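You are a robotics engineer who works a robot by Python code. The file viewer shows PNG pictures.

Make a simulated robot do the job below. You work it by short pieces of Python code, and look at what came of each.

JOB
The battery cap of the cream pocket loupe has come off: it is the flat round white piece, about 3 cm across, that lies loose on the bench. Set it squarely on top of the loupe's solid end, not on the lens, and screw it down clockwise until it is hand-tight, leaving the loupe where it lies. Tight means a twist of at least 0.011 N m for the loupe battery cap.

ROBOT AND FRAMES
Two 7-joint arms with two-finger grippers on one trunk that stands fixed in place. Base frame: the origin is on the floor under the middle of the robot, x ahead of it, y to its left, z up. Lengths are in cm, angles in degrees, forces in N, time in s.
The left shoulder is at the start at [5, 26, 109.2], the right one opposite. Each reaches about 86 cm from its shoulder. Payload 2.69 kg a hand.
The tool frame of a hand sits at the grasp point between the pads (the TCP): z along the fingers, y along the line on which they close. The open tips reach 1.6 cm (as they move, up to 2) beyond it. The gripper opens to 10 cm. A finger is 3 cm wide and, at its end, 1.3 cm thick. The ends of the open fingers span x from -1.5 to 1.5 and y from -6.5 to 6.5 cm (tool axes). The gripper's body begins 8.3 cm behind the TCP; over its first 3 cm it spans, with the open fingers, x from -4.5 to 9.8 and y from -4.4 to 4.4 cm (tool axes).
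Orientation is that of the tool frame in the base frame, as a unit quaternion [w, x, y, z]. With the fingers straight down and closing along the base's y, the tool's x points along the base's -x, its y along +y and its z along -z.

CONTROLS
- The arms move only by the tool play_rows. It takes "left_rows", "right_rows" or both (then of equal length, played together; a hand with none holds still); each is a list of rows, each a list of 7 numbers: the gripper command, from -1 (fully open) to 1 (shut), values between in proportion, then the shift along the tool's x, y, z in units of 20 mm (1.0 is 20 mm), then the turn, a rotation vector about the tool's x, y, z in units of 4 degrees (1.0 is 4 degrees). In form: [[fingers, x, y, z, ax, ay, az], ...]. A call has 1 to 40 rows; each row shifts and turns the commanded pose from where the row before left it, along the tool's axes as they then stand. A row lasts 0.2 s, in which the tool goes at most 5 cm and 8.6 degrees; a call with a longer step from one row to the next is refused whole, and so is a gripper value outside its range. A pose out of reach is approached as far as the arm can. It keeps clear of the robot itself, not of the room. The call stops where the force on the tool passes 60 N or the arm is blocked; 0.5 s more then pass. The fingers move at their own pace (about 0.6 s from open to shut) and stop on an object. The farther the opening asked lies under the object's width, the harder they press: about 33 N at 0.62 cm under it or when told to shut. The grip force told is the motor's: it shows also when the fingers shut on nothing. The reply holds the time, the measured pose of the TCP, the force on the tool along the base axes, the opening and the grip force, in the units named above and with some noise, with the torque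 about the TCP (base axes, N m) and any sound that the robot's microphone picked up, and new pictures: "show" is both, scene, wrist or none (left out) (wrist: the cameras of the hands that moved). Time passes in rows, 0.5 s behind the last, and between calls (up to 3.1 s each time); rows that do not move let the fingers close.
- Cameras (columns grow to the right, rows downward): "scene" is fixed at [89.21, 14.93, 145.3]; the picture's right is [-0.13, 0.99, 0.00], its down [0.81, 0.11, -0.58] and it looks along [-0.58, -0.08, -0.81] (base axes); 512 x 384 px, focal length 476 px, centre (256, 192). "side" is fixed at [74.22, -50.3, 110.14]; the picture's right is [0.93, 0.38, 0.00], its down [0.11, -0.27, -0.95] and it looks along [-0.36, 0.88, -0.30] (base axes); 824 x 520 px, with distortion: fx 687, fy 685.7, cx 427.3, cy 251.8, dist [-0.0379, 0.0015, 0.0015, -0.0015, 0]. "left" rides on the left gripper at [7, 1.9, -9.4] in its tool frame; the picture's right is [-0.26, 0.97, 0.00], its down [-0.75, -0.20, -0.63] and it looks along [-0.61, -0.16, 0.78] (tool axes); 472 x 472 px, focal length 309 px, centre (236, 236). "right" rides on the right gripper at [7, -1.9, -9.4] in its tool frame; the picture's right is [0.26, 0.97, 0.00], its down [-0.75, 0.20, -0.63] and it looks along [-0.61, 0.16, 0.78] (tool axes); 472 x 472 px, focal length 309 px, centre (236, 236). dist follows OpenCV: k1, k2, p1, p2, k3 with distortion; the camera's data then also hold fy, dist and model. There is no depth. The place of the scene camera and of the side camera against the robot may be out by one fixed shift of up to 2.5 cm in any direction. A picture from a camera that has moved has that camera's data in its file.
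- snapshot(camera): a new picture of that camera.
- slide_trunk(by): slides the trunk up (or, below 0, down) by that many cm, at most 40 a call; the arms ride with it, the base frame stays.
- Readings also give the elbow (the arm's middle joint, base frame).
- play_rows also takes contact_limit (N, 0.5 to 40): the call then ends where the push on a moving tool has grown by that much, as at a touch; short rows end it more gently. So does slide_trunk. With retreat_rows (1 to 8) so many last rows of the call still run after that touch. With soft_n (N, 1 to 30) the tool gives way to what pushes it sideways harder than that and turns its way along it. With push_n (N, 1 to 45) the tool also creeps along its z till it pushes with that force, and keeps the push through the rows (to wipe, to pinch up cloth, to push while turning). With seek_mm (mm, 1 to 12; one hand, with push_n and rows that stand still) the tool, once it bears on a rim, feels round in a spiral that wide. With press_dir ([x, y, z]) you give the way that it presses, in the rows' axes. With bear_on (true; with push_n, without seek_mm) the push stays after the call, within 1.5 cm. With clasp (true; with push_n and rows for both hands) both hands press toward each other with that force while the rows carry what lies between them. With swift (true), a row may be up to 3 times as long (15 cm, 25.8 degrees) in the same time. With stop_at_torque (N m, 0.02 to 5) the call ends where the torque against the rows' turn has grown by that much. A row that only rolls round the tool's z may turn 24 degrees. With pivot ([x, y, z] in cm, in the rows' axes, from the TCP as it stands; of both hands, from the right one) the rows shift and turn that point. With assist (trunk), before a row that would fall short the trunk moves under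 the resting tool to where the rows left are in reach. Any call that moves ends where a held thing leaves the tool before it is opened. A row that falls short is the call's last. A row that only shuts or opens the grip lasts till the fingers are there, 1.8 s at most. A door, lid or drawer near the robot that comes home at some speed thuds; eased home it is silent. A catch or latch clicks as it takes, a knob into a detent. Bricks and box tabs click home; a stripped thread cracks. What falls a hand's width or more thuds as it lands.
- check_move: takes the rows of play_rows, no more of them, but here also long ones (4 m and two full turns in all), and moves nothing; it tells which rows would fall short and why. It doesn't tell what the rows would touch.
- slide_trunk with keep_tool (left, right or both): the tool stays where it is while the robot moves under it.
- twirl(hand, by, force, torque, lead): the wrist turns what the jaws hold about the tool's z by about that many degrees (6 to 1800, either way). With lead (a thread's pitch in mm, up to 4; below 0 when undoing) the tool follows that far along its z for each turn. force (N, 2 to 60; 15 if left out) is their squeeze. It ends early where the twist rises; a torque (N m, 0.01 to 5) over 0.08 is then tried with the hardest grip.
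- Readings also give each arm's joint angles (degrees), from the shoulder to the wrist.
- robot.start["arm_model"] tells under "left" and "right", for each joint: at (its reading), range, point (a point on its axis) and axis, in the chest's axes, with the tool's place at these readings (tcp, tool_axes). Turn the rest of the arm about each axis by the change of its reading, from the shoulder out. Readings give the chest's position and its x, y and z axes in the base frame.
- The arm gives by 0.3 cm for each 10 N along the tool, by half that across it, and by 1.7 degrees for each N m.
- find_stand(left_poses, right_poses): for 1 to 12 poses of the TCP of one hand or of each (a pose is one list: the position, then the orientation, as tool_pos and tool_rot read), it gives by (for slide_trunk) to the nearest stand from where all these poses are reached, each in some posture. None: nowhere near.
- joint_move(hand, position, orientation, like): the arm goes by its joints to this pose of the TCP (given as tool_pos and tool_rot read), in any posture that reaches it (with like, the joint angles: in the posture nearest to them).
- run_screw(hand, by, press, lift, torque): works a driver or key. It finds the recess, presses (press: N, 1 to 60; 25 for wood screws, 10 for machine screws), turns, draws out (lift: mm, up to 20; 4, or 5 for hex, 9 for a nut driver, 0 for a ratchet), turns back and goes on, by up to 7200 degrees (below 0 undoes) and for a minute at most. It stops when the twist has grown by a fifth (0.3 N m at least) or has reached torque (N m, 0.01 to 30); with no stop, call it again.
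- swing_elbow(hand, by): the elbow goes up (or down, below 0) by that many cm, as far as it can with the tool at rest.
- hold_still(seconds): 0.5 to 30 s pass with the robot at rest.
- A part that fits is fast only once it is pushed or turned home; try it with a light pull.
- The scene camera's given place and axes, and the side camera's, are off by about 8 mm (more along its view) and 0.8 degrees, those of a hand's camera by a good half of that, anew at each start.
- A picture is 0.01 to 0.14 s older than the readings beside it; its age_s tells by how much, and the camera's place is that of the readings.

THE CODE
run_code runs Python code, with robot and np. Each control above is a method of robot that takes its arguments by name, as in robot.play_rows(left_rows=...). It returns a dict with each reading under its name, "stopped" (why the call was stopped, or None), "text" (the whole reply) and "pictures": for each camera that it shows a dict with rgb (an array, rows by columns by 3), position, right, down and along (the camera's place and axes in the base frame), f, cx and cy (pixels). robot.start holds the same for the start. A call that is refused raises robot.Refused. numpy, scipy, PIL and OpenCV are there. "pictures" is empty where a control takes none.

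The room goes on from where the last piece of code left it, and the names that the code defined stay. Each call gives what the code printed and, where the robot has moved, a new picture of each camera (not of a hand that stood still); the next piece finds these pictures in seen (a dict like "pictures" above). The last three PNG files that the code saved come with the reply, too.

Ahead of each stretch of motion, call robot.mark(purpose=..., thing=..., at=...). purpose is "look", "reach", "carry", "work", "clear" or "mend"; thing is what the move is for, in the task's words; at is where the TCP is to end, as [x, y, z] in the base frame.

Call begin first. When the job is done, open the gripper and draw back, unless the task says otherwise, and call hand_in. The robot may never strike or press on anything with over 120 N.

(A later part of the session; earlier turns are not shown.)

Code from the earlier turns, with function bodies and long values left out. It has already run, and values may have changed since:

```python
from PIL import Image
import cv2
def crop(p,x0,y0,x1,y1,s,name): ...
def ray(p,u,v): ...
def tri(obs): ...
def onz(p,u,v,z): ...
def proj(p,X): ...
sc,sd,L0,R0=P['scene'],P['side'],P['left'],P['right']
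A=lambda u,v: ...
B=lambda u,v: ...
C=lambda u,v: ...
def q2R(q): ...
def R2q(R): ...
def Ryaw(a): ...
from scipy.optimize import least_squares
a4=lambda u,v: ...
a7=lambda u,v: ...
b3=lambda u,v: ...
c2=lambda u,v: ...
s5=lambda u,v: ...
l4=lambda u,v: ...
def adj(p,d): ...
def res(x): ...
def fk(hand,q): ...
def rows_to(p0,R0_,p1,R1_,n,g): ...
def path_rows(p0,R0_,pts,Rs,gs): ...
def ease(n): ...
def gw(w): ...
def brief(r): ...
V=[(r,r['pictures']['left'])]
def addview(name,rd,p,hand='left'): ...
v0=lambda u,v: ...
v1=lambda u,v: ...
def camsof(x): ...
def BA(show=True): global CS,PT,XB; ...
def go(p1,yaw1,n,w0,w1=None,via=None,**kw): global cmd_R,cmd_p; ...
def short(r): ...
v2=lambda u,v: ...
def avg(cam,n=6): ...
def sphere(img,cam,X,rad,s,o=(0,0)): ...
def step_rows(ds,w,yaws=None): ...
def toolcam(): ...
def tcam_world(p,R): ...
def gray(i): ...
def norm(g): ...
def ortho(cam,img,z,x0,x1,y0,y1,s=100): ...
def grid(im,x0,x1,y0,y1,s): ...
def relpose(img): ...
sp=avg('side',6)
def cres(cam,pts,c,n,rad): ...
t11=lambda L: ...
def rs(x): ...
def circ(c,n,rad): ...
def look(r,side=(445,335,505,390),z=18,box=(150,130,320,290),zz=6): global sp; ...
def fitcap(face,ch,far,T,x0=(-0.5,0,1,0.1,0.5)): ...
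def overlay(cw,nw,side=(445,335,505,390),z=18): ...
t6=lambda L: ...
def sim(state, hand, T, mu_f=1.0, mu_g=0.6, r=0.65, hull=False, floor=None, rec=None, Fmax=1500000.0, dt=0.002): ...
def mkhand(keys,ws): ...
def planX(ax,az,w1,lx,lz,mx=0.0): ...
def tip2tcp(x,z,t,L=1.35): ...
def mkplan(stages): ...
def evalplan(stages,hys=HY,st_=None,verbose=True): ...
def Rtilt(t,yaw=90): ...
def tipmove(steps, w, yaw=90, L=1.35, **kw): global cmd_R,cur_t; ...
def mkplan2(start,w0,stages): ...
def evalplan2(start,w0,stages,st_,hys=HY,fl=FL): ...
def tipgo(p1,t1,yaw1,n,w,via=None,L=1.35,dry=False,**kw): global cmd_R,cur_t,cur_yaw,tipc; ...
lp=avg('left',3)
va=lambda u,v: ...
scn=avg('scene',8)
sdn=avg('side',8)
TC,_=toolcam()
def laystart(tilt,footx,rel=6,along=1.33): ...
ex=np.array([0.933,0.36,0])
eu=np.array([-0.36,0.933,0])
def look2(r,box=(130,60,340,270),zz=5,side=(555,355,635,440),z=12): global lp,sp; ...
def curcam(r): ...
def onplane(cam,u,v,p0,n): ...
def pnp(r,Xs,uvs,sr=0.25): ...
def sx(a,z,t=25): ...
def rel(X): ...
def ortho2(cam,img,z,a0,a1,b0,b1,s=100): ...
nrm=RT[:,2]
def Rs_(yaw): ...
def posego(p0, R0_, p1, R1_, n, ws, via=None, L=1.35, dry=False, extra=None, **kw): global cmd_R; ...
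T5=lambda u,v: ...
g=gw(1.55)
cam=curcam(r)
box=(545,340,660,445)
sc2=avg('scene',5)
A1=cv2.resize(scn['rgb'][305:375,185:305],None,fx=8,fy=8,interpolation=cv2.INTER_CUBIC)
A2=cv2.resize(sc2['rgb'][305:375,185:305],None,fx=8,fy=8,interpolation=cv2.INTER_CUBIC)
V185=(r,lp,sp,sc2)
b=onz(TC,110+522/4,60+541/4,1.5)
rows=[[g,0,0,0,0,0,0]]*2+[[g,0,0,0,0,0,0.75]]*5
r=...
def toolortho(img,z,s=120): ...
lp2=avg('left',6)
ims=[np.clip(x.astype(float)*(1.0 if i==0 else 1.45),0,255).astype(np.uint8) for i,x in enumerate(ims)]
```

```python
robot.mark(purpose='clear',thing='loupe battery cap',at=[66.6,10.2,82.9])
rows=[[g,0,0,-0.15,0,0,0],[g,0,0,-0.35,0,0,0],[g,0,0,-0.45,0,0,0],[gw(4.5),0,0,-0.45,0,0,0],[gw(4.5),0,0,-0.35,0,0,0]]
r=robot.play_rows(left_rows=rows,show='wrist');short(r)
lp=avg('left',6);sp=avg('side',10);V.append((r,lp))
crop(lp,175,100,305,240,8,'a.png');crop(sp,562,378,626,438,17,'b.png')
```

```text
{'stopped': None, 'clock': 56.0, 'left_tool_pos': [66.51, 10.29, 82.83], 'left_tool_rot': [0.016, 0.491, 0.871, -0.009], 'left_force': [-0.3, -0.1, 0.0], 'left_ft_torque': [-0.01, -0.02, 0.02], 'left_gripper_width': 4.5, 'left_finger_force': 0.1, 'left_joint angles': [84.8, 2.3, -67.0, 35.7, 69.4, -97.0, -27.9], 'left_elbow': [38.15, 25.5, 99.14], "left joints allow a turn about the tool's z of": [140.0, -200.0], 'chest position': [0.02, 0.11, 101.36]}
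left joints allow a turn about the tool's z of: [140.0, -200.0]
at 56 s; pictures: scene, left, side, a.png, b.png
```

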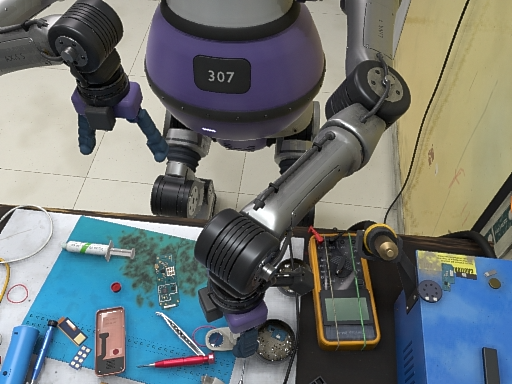

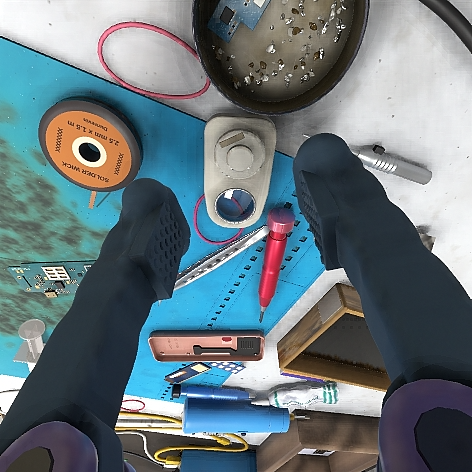

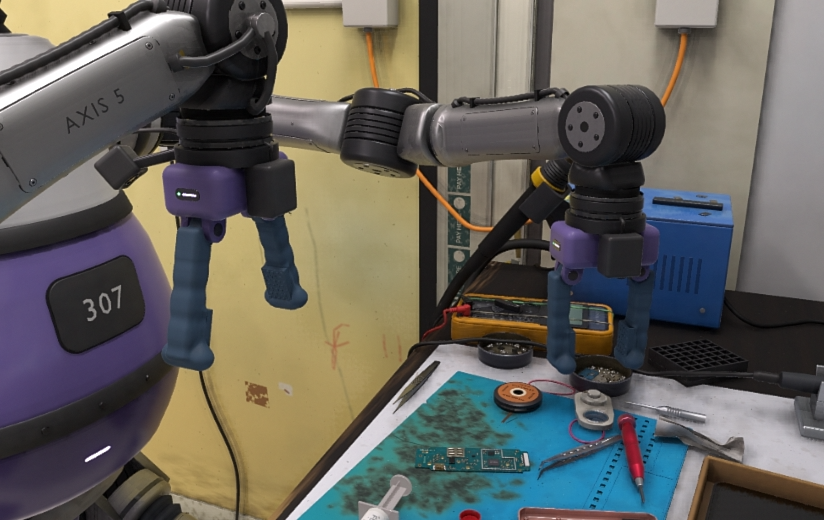

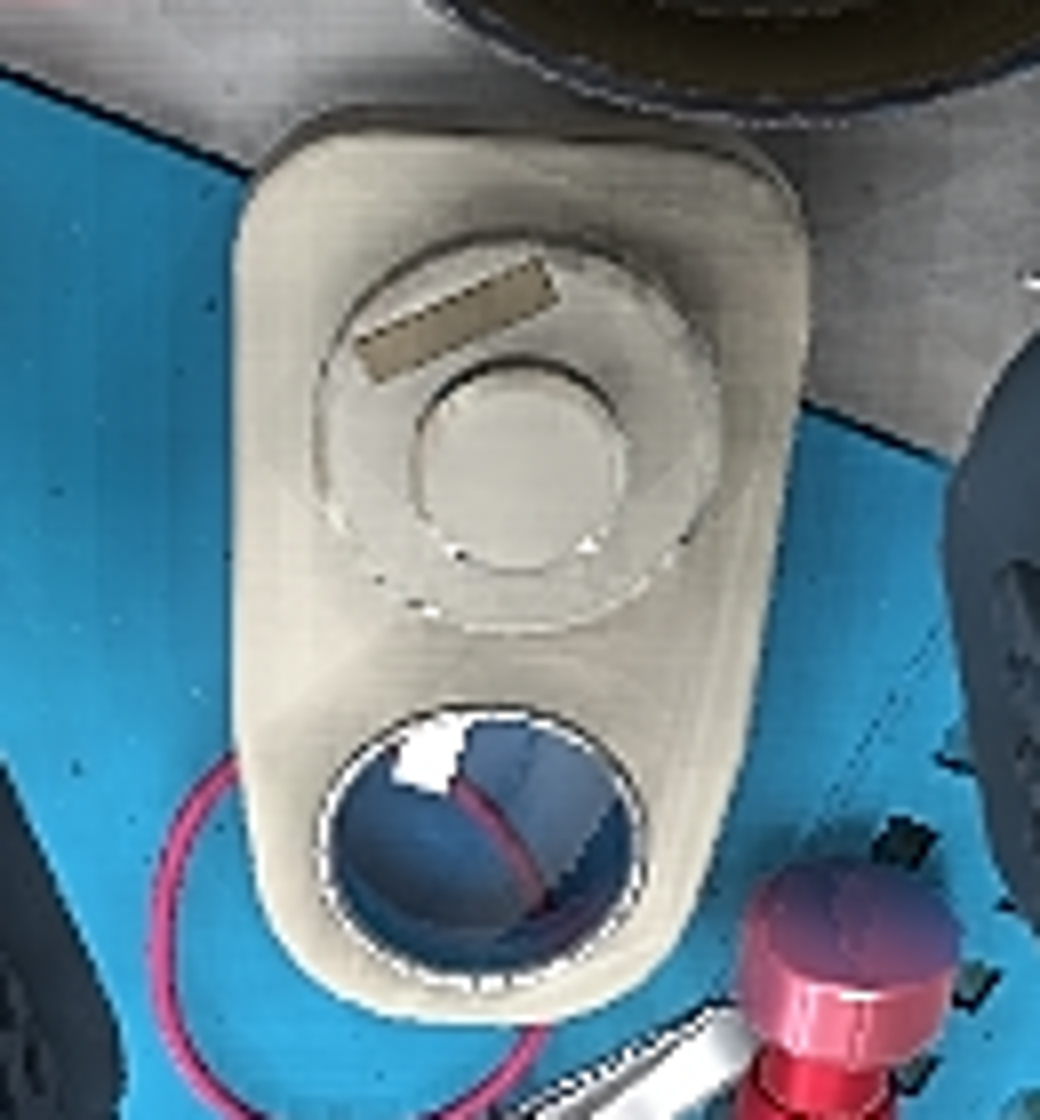

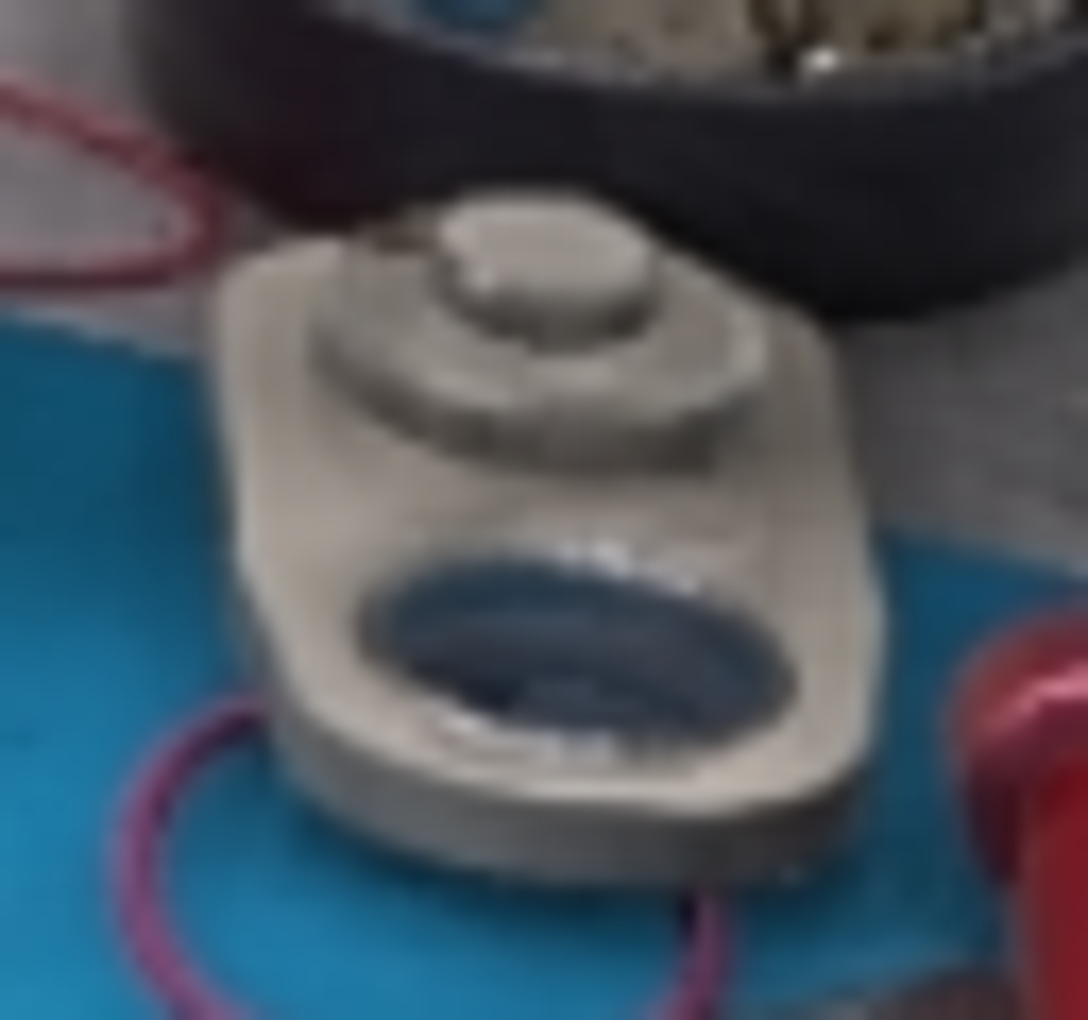

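```python
cam=curcam(r);T8=lambda u,v:(175+u/8,100+v/8);S17=lambda u,v:(562+u/17,378+v/17)
Xb,e=tri([(cam,*T8(523,470)),(CS['side'],*S17(545,245))]);Xl,e2=tri([(cam,*T8(484,850)),(CS['side'],*S17(578,652))])
print('boss',Xb,e,rel(Xb),'lens',Xl,e2,rel(Xl))
d=Xb-Xl;print('loupe turned',np.degrees(np.arctan2(d[1],d[0])-np.arctan2(eu[1],eu[0])).round(1),'lens-cap',np.hypot(*d[:2]).round(2))
rimT=[(325,430),(340,510),(385,580),(430,610),(520,632),(610,615),(683,543),(718,450),(690,335),(620,270),(520,243),(420,270),(355,340)]
bossT=[(420,470),(430,525),(462,555),(520,572),(585,550),(625,480),(605,405),(530,368),(450,398)]
Sr=[(318,305),(380,365),(470,402),(580,415),(700,402),(765,355)]
Sb=[(320,350),(400,420),(500,455),(600,470),(700,462)]
def rs(x):
    c=x[:3];n=np.array([x[3],x[4],1]);n/=np.linalg.norm(n)
    return cres(cam,[T8(*q) for q in rimT],c+n*0.38,n,1.22)+cres(cam,[T8(*q) for q in bossT],c+n*0.8,n,0.61)+list(0.4*np.array(cres(CS['side'],[S17(*q) for q in Sr],c+n*0.38,n,1.22)))+list(0.4*np.array(cres(CS['side'],[S17(*q) for q in Sb],c+n*0.03,n,1.2)))+list((proj(CS['side'],c+n*0.82)-S17(545,245))*0.1)
s=least_squares(rs,[*Xb[:2],77.3,0,0]);n=np.array([s.x[3],s.x[4],1]);n/=np.linalg.norm(n)
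print('cap bottom',rel(s.x[:3]),'tilt ex,eu deg',np.degrees([n@ex,n@eu]).round(1),np.abs(s.fun).max().round(2))
im=cv2.resize(sp['rgb'][378:438,562:626],None,fx=17,fy=17,interpolation=cv2.INTER_CUBIC)
for zz,rad in((0.03,1.2),(0.38,1.22),(0.82,0.58)):
    for Y in circ(s.x[:3]+nrm*zz,nrm,rad): cv2.circle(im,tuple(((proj(CS['side'],Y)-[562,378])*17).round().astype(int).tolist()),2,(255,0,0),-1)
Image.fromarray(im).save('b.png')
Image.fromarray(ortho2(cam,lp['rgb'],77.3,-2.5,2.8,-5.5,3.5,s=110)).save('a.png')
```

```text
boss [66.61 10.39 78.06] [0.04, 0.04] [0.35 0.47 0.78] lens [67.31  7.23 77.39] [0.02, 0.02] [-0.13 -2.73  0.11]
loupe turned -8.6 lens-cap 3.24
cap bottom [ 0.38  0.37 -0.02] tilt ex,eu deg [-0.6  5.2] 0.07
at 56 s; pictures: b.png, a.png
```

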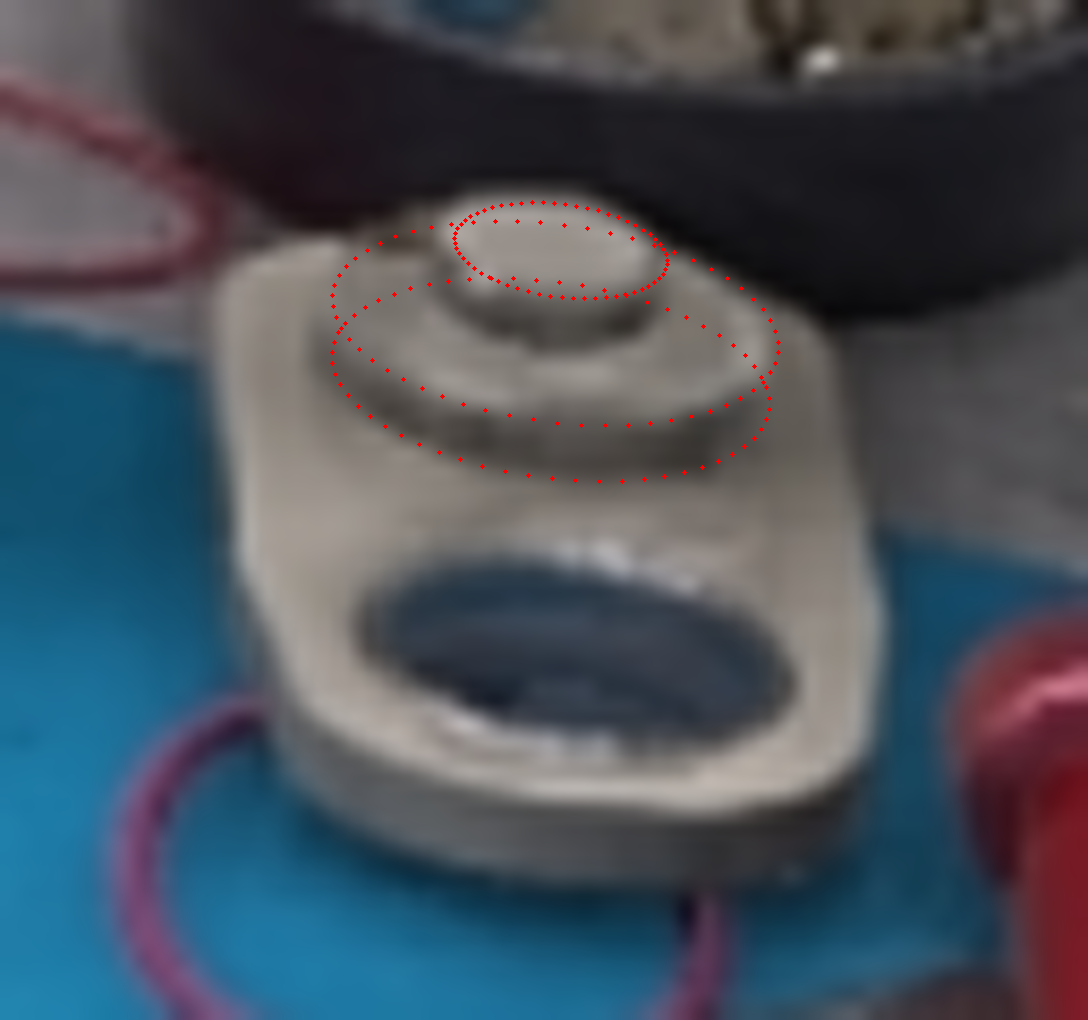

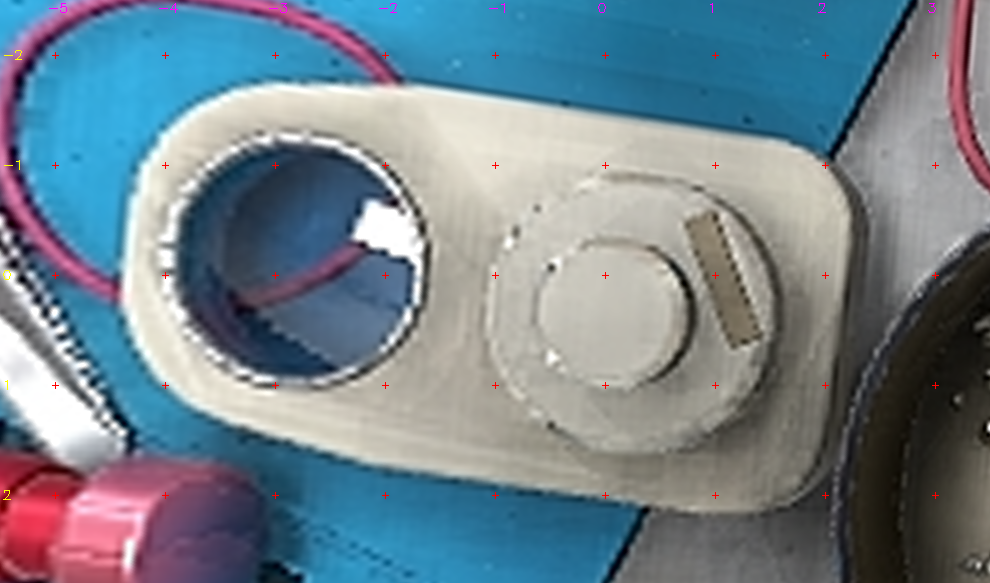

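```python
robot.mark(purpose='clear',thing='loupe battery cap',at=[55,10.5,92.3])
R_=q2R(r['left_tool_rot']);tp=np.array(r['left_tool_pos'])+R_[:,2]*1.35
print(posego(tp,R_,np.array([55,10.5,91.]),R_,8,10,via=[65,10.3,89],dry=True))
r=posego(tp,R_,np.array([55,10.5,91.]),R_,8,[4.5]+[10]*7,via=[65,10.3,89]);short(r)
sc3=avg('scene',6);sd4=avg('side',6)
Image.fromarray(np.hstack([cv2.resize(x['rgb'][225:384,150:320],None,fx=4,fy=4,interpolation=cv2.INTER_CUBIC) for x in(sc,sc3)])).save('a.png')
Image.fromarray(np.vstack([cv2.resize(x['rgb'][330:490,380:760],None,fx=3,fy=3,interpolation=cv2.INTER_CUBIC) for x in(sd,sd4)])).save('b.png')
```

```text
every row is in reach
{'stopped': None, 'clock': 58.2, 'left_tool_pos': [55.02, 10.61, 92.44], 'left_tool_rot': [0.016, 0.491, 0.871, -0.009], 'left_force': [0.5, 0.5, 0.4], 'left_ft_torque': [0.01, 0.0, 0.03], 'left_gripper_width': 10.04, 'left_finger_force': 0.0, 'left_joint angles': [93.5, 20.2, -72.8, 76.8, 89.1, -106.6, -1.7], 'left_elbow': [36.35, 35.72, 102.82], "left joints allow a turn about the tool's z of": [170.0, -170.0], 'chest position': [-0.02, -0.09, 100.3]}
left joints allow a turn about the tool's z of: [170.0, -170.0]
at 58 s; pictures: scene, left, side, a.png, b.png
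```

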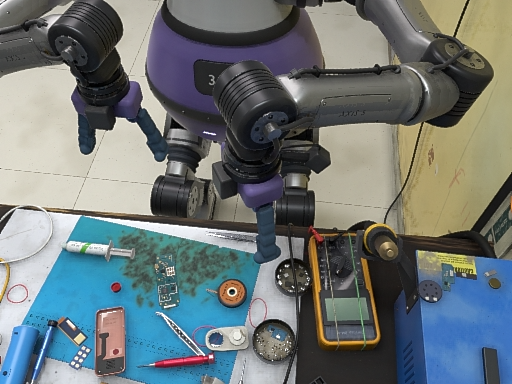

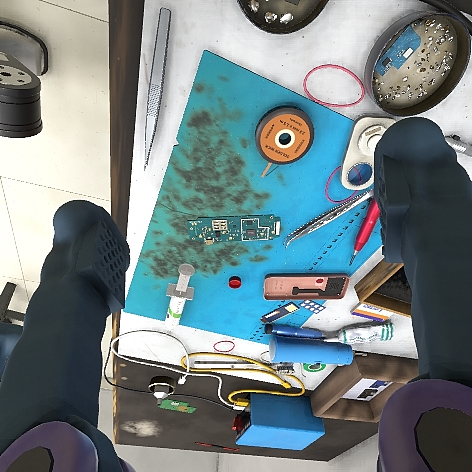

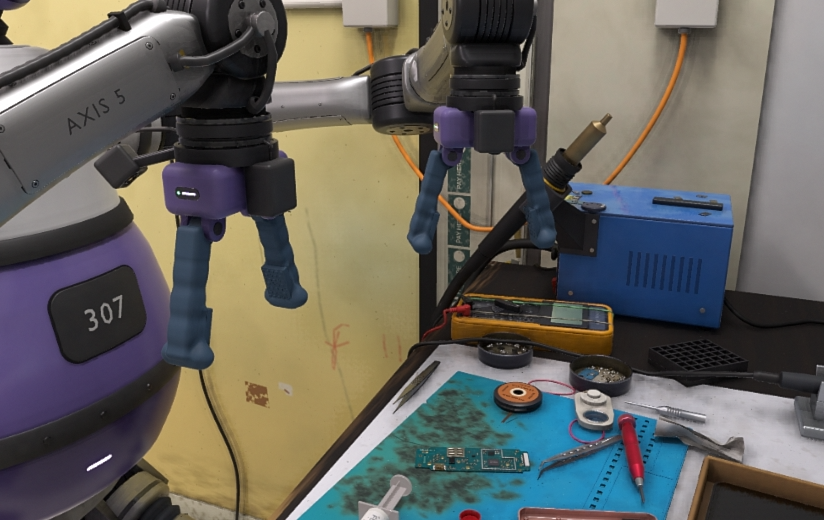

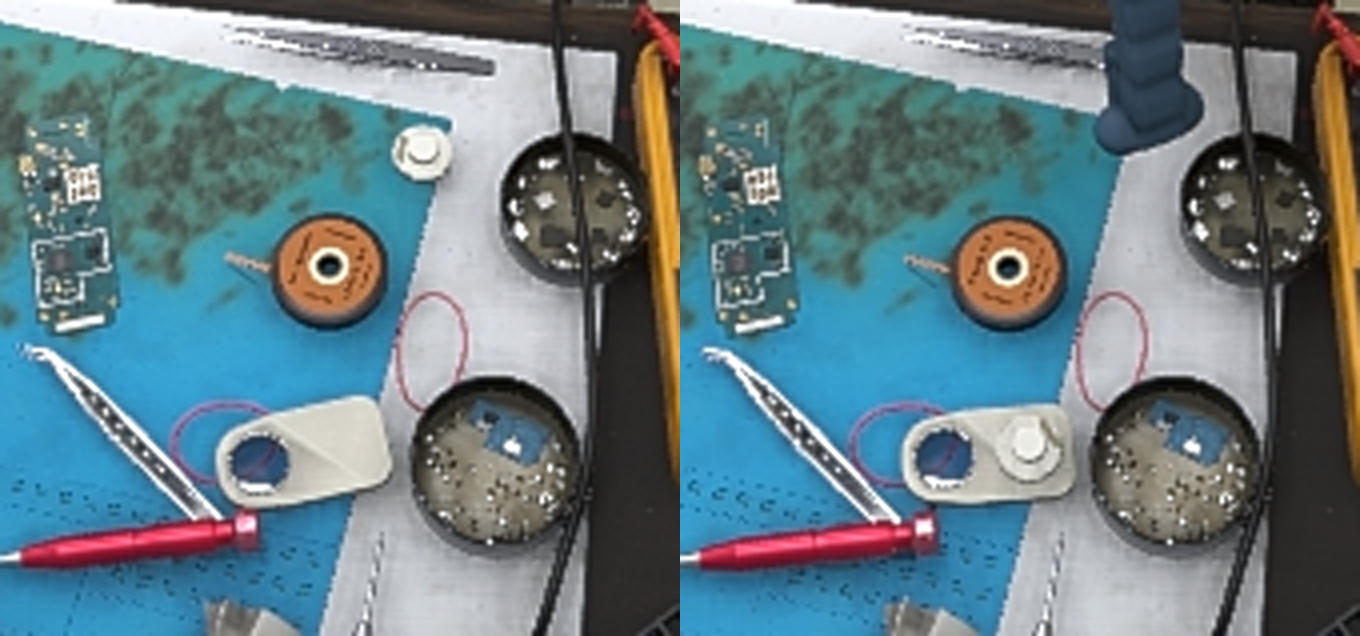

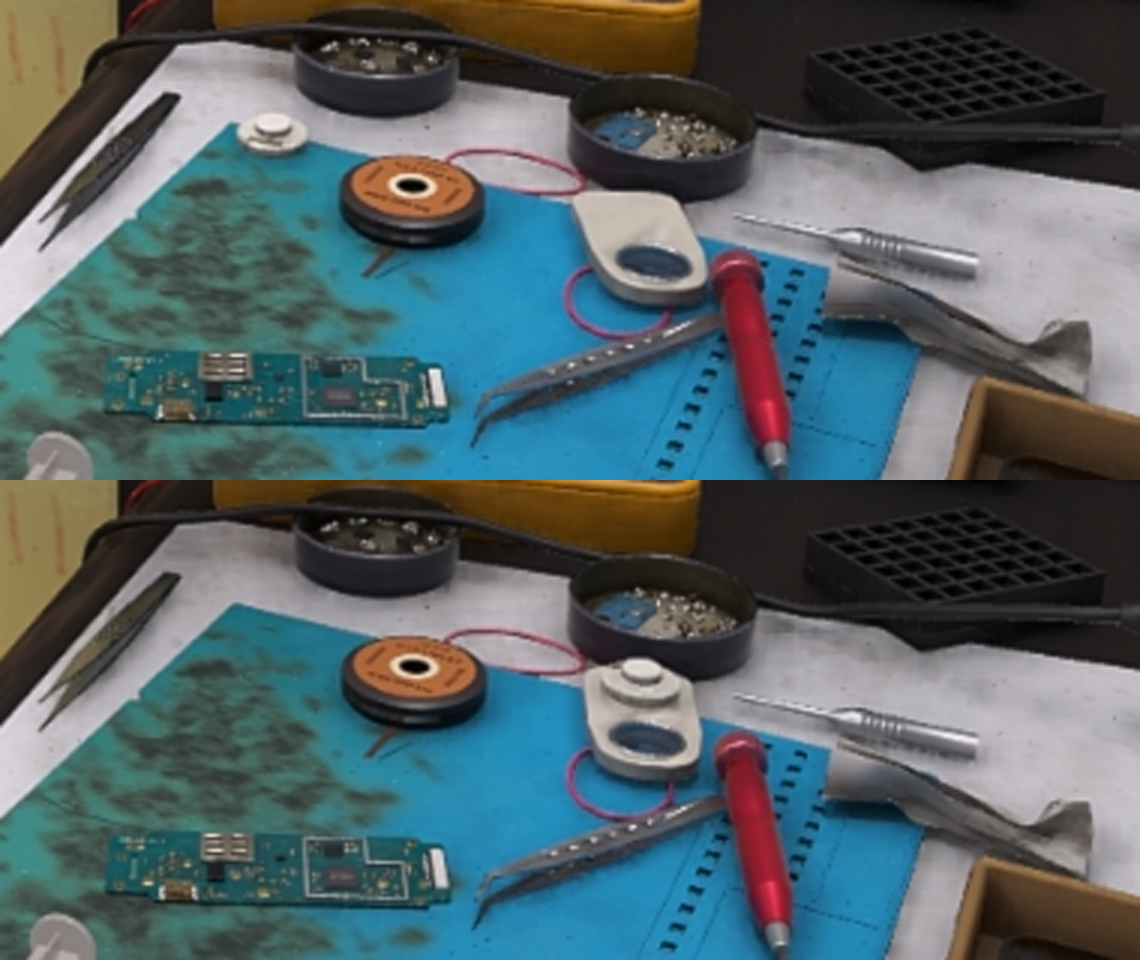

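Request:
hand_in()

```text
Handed in.
```

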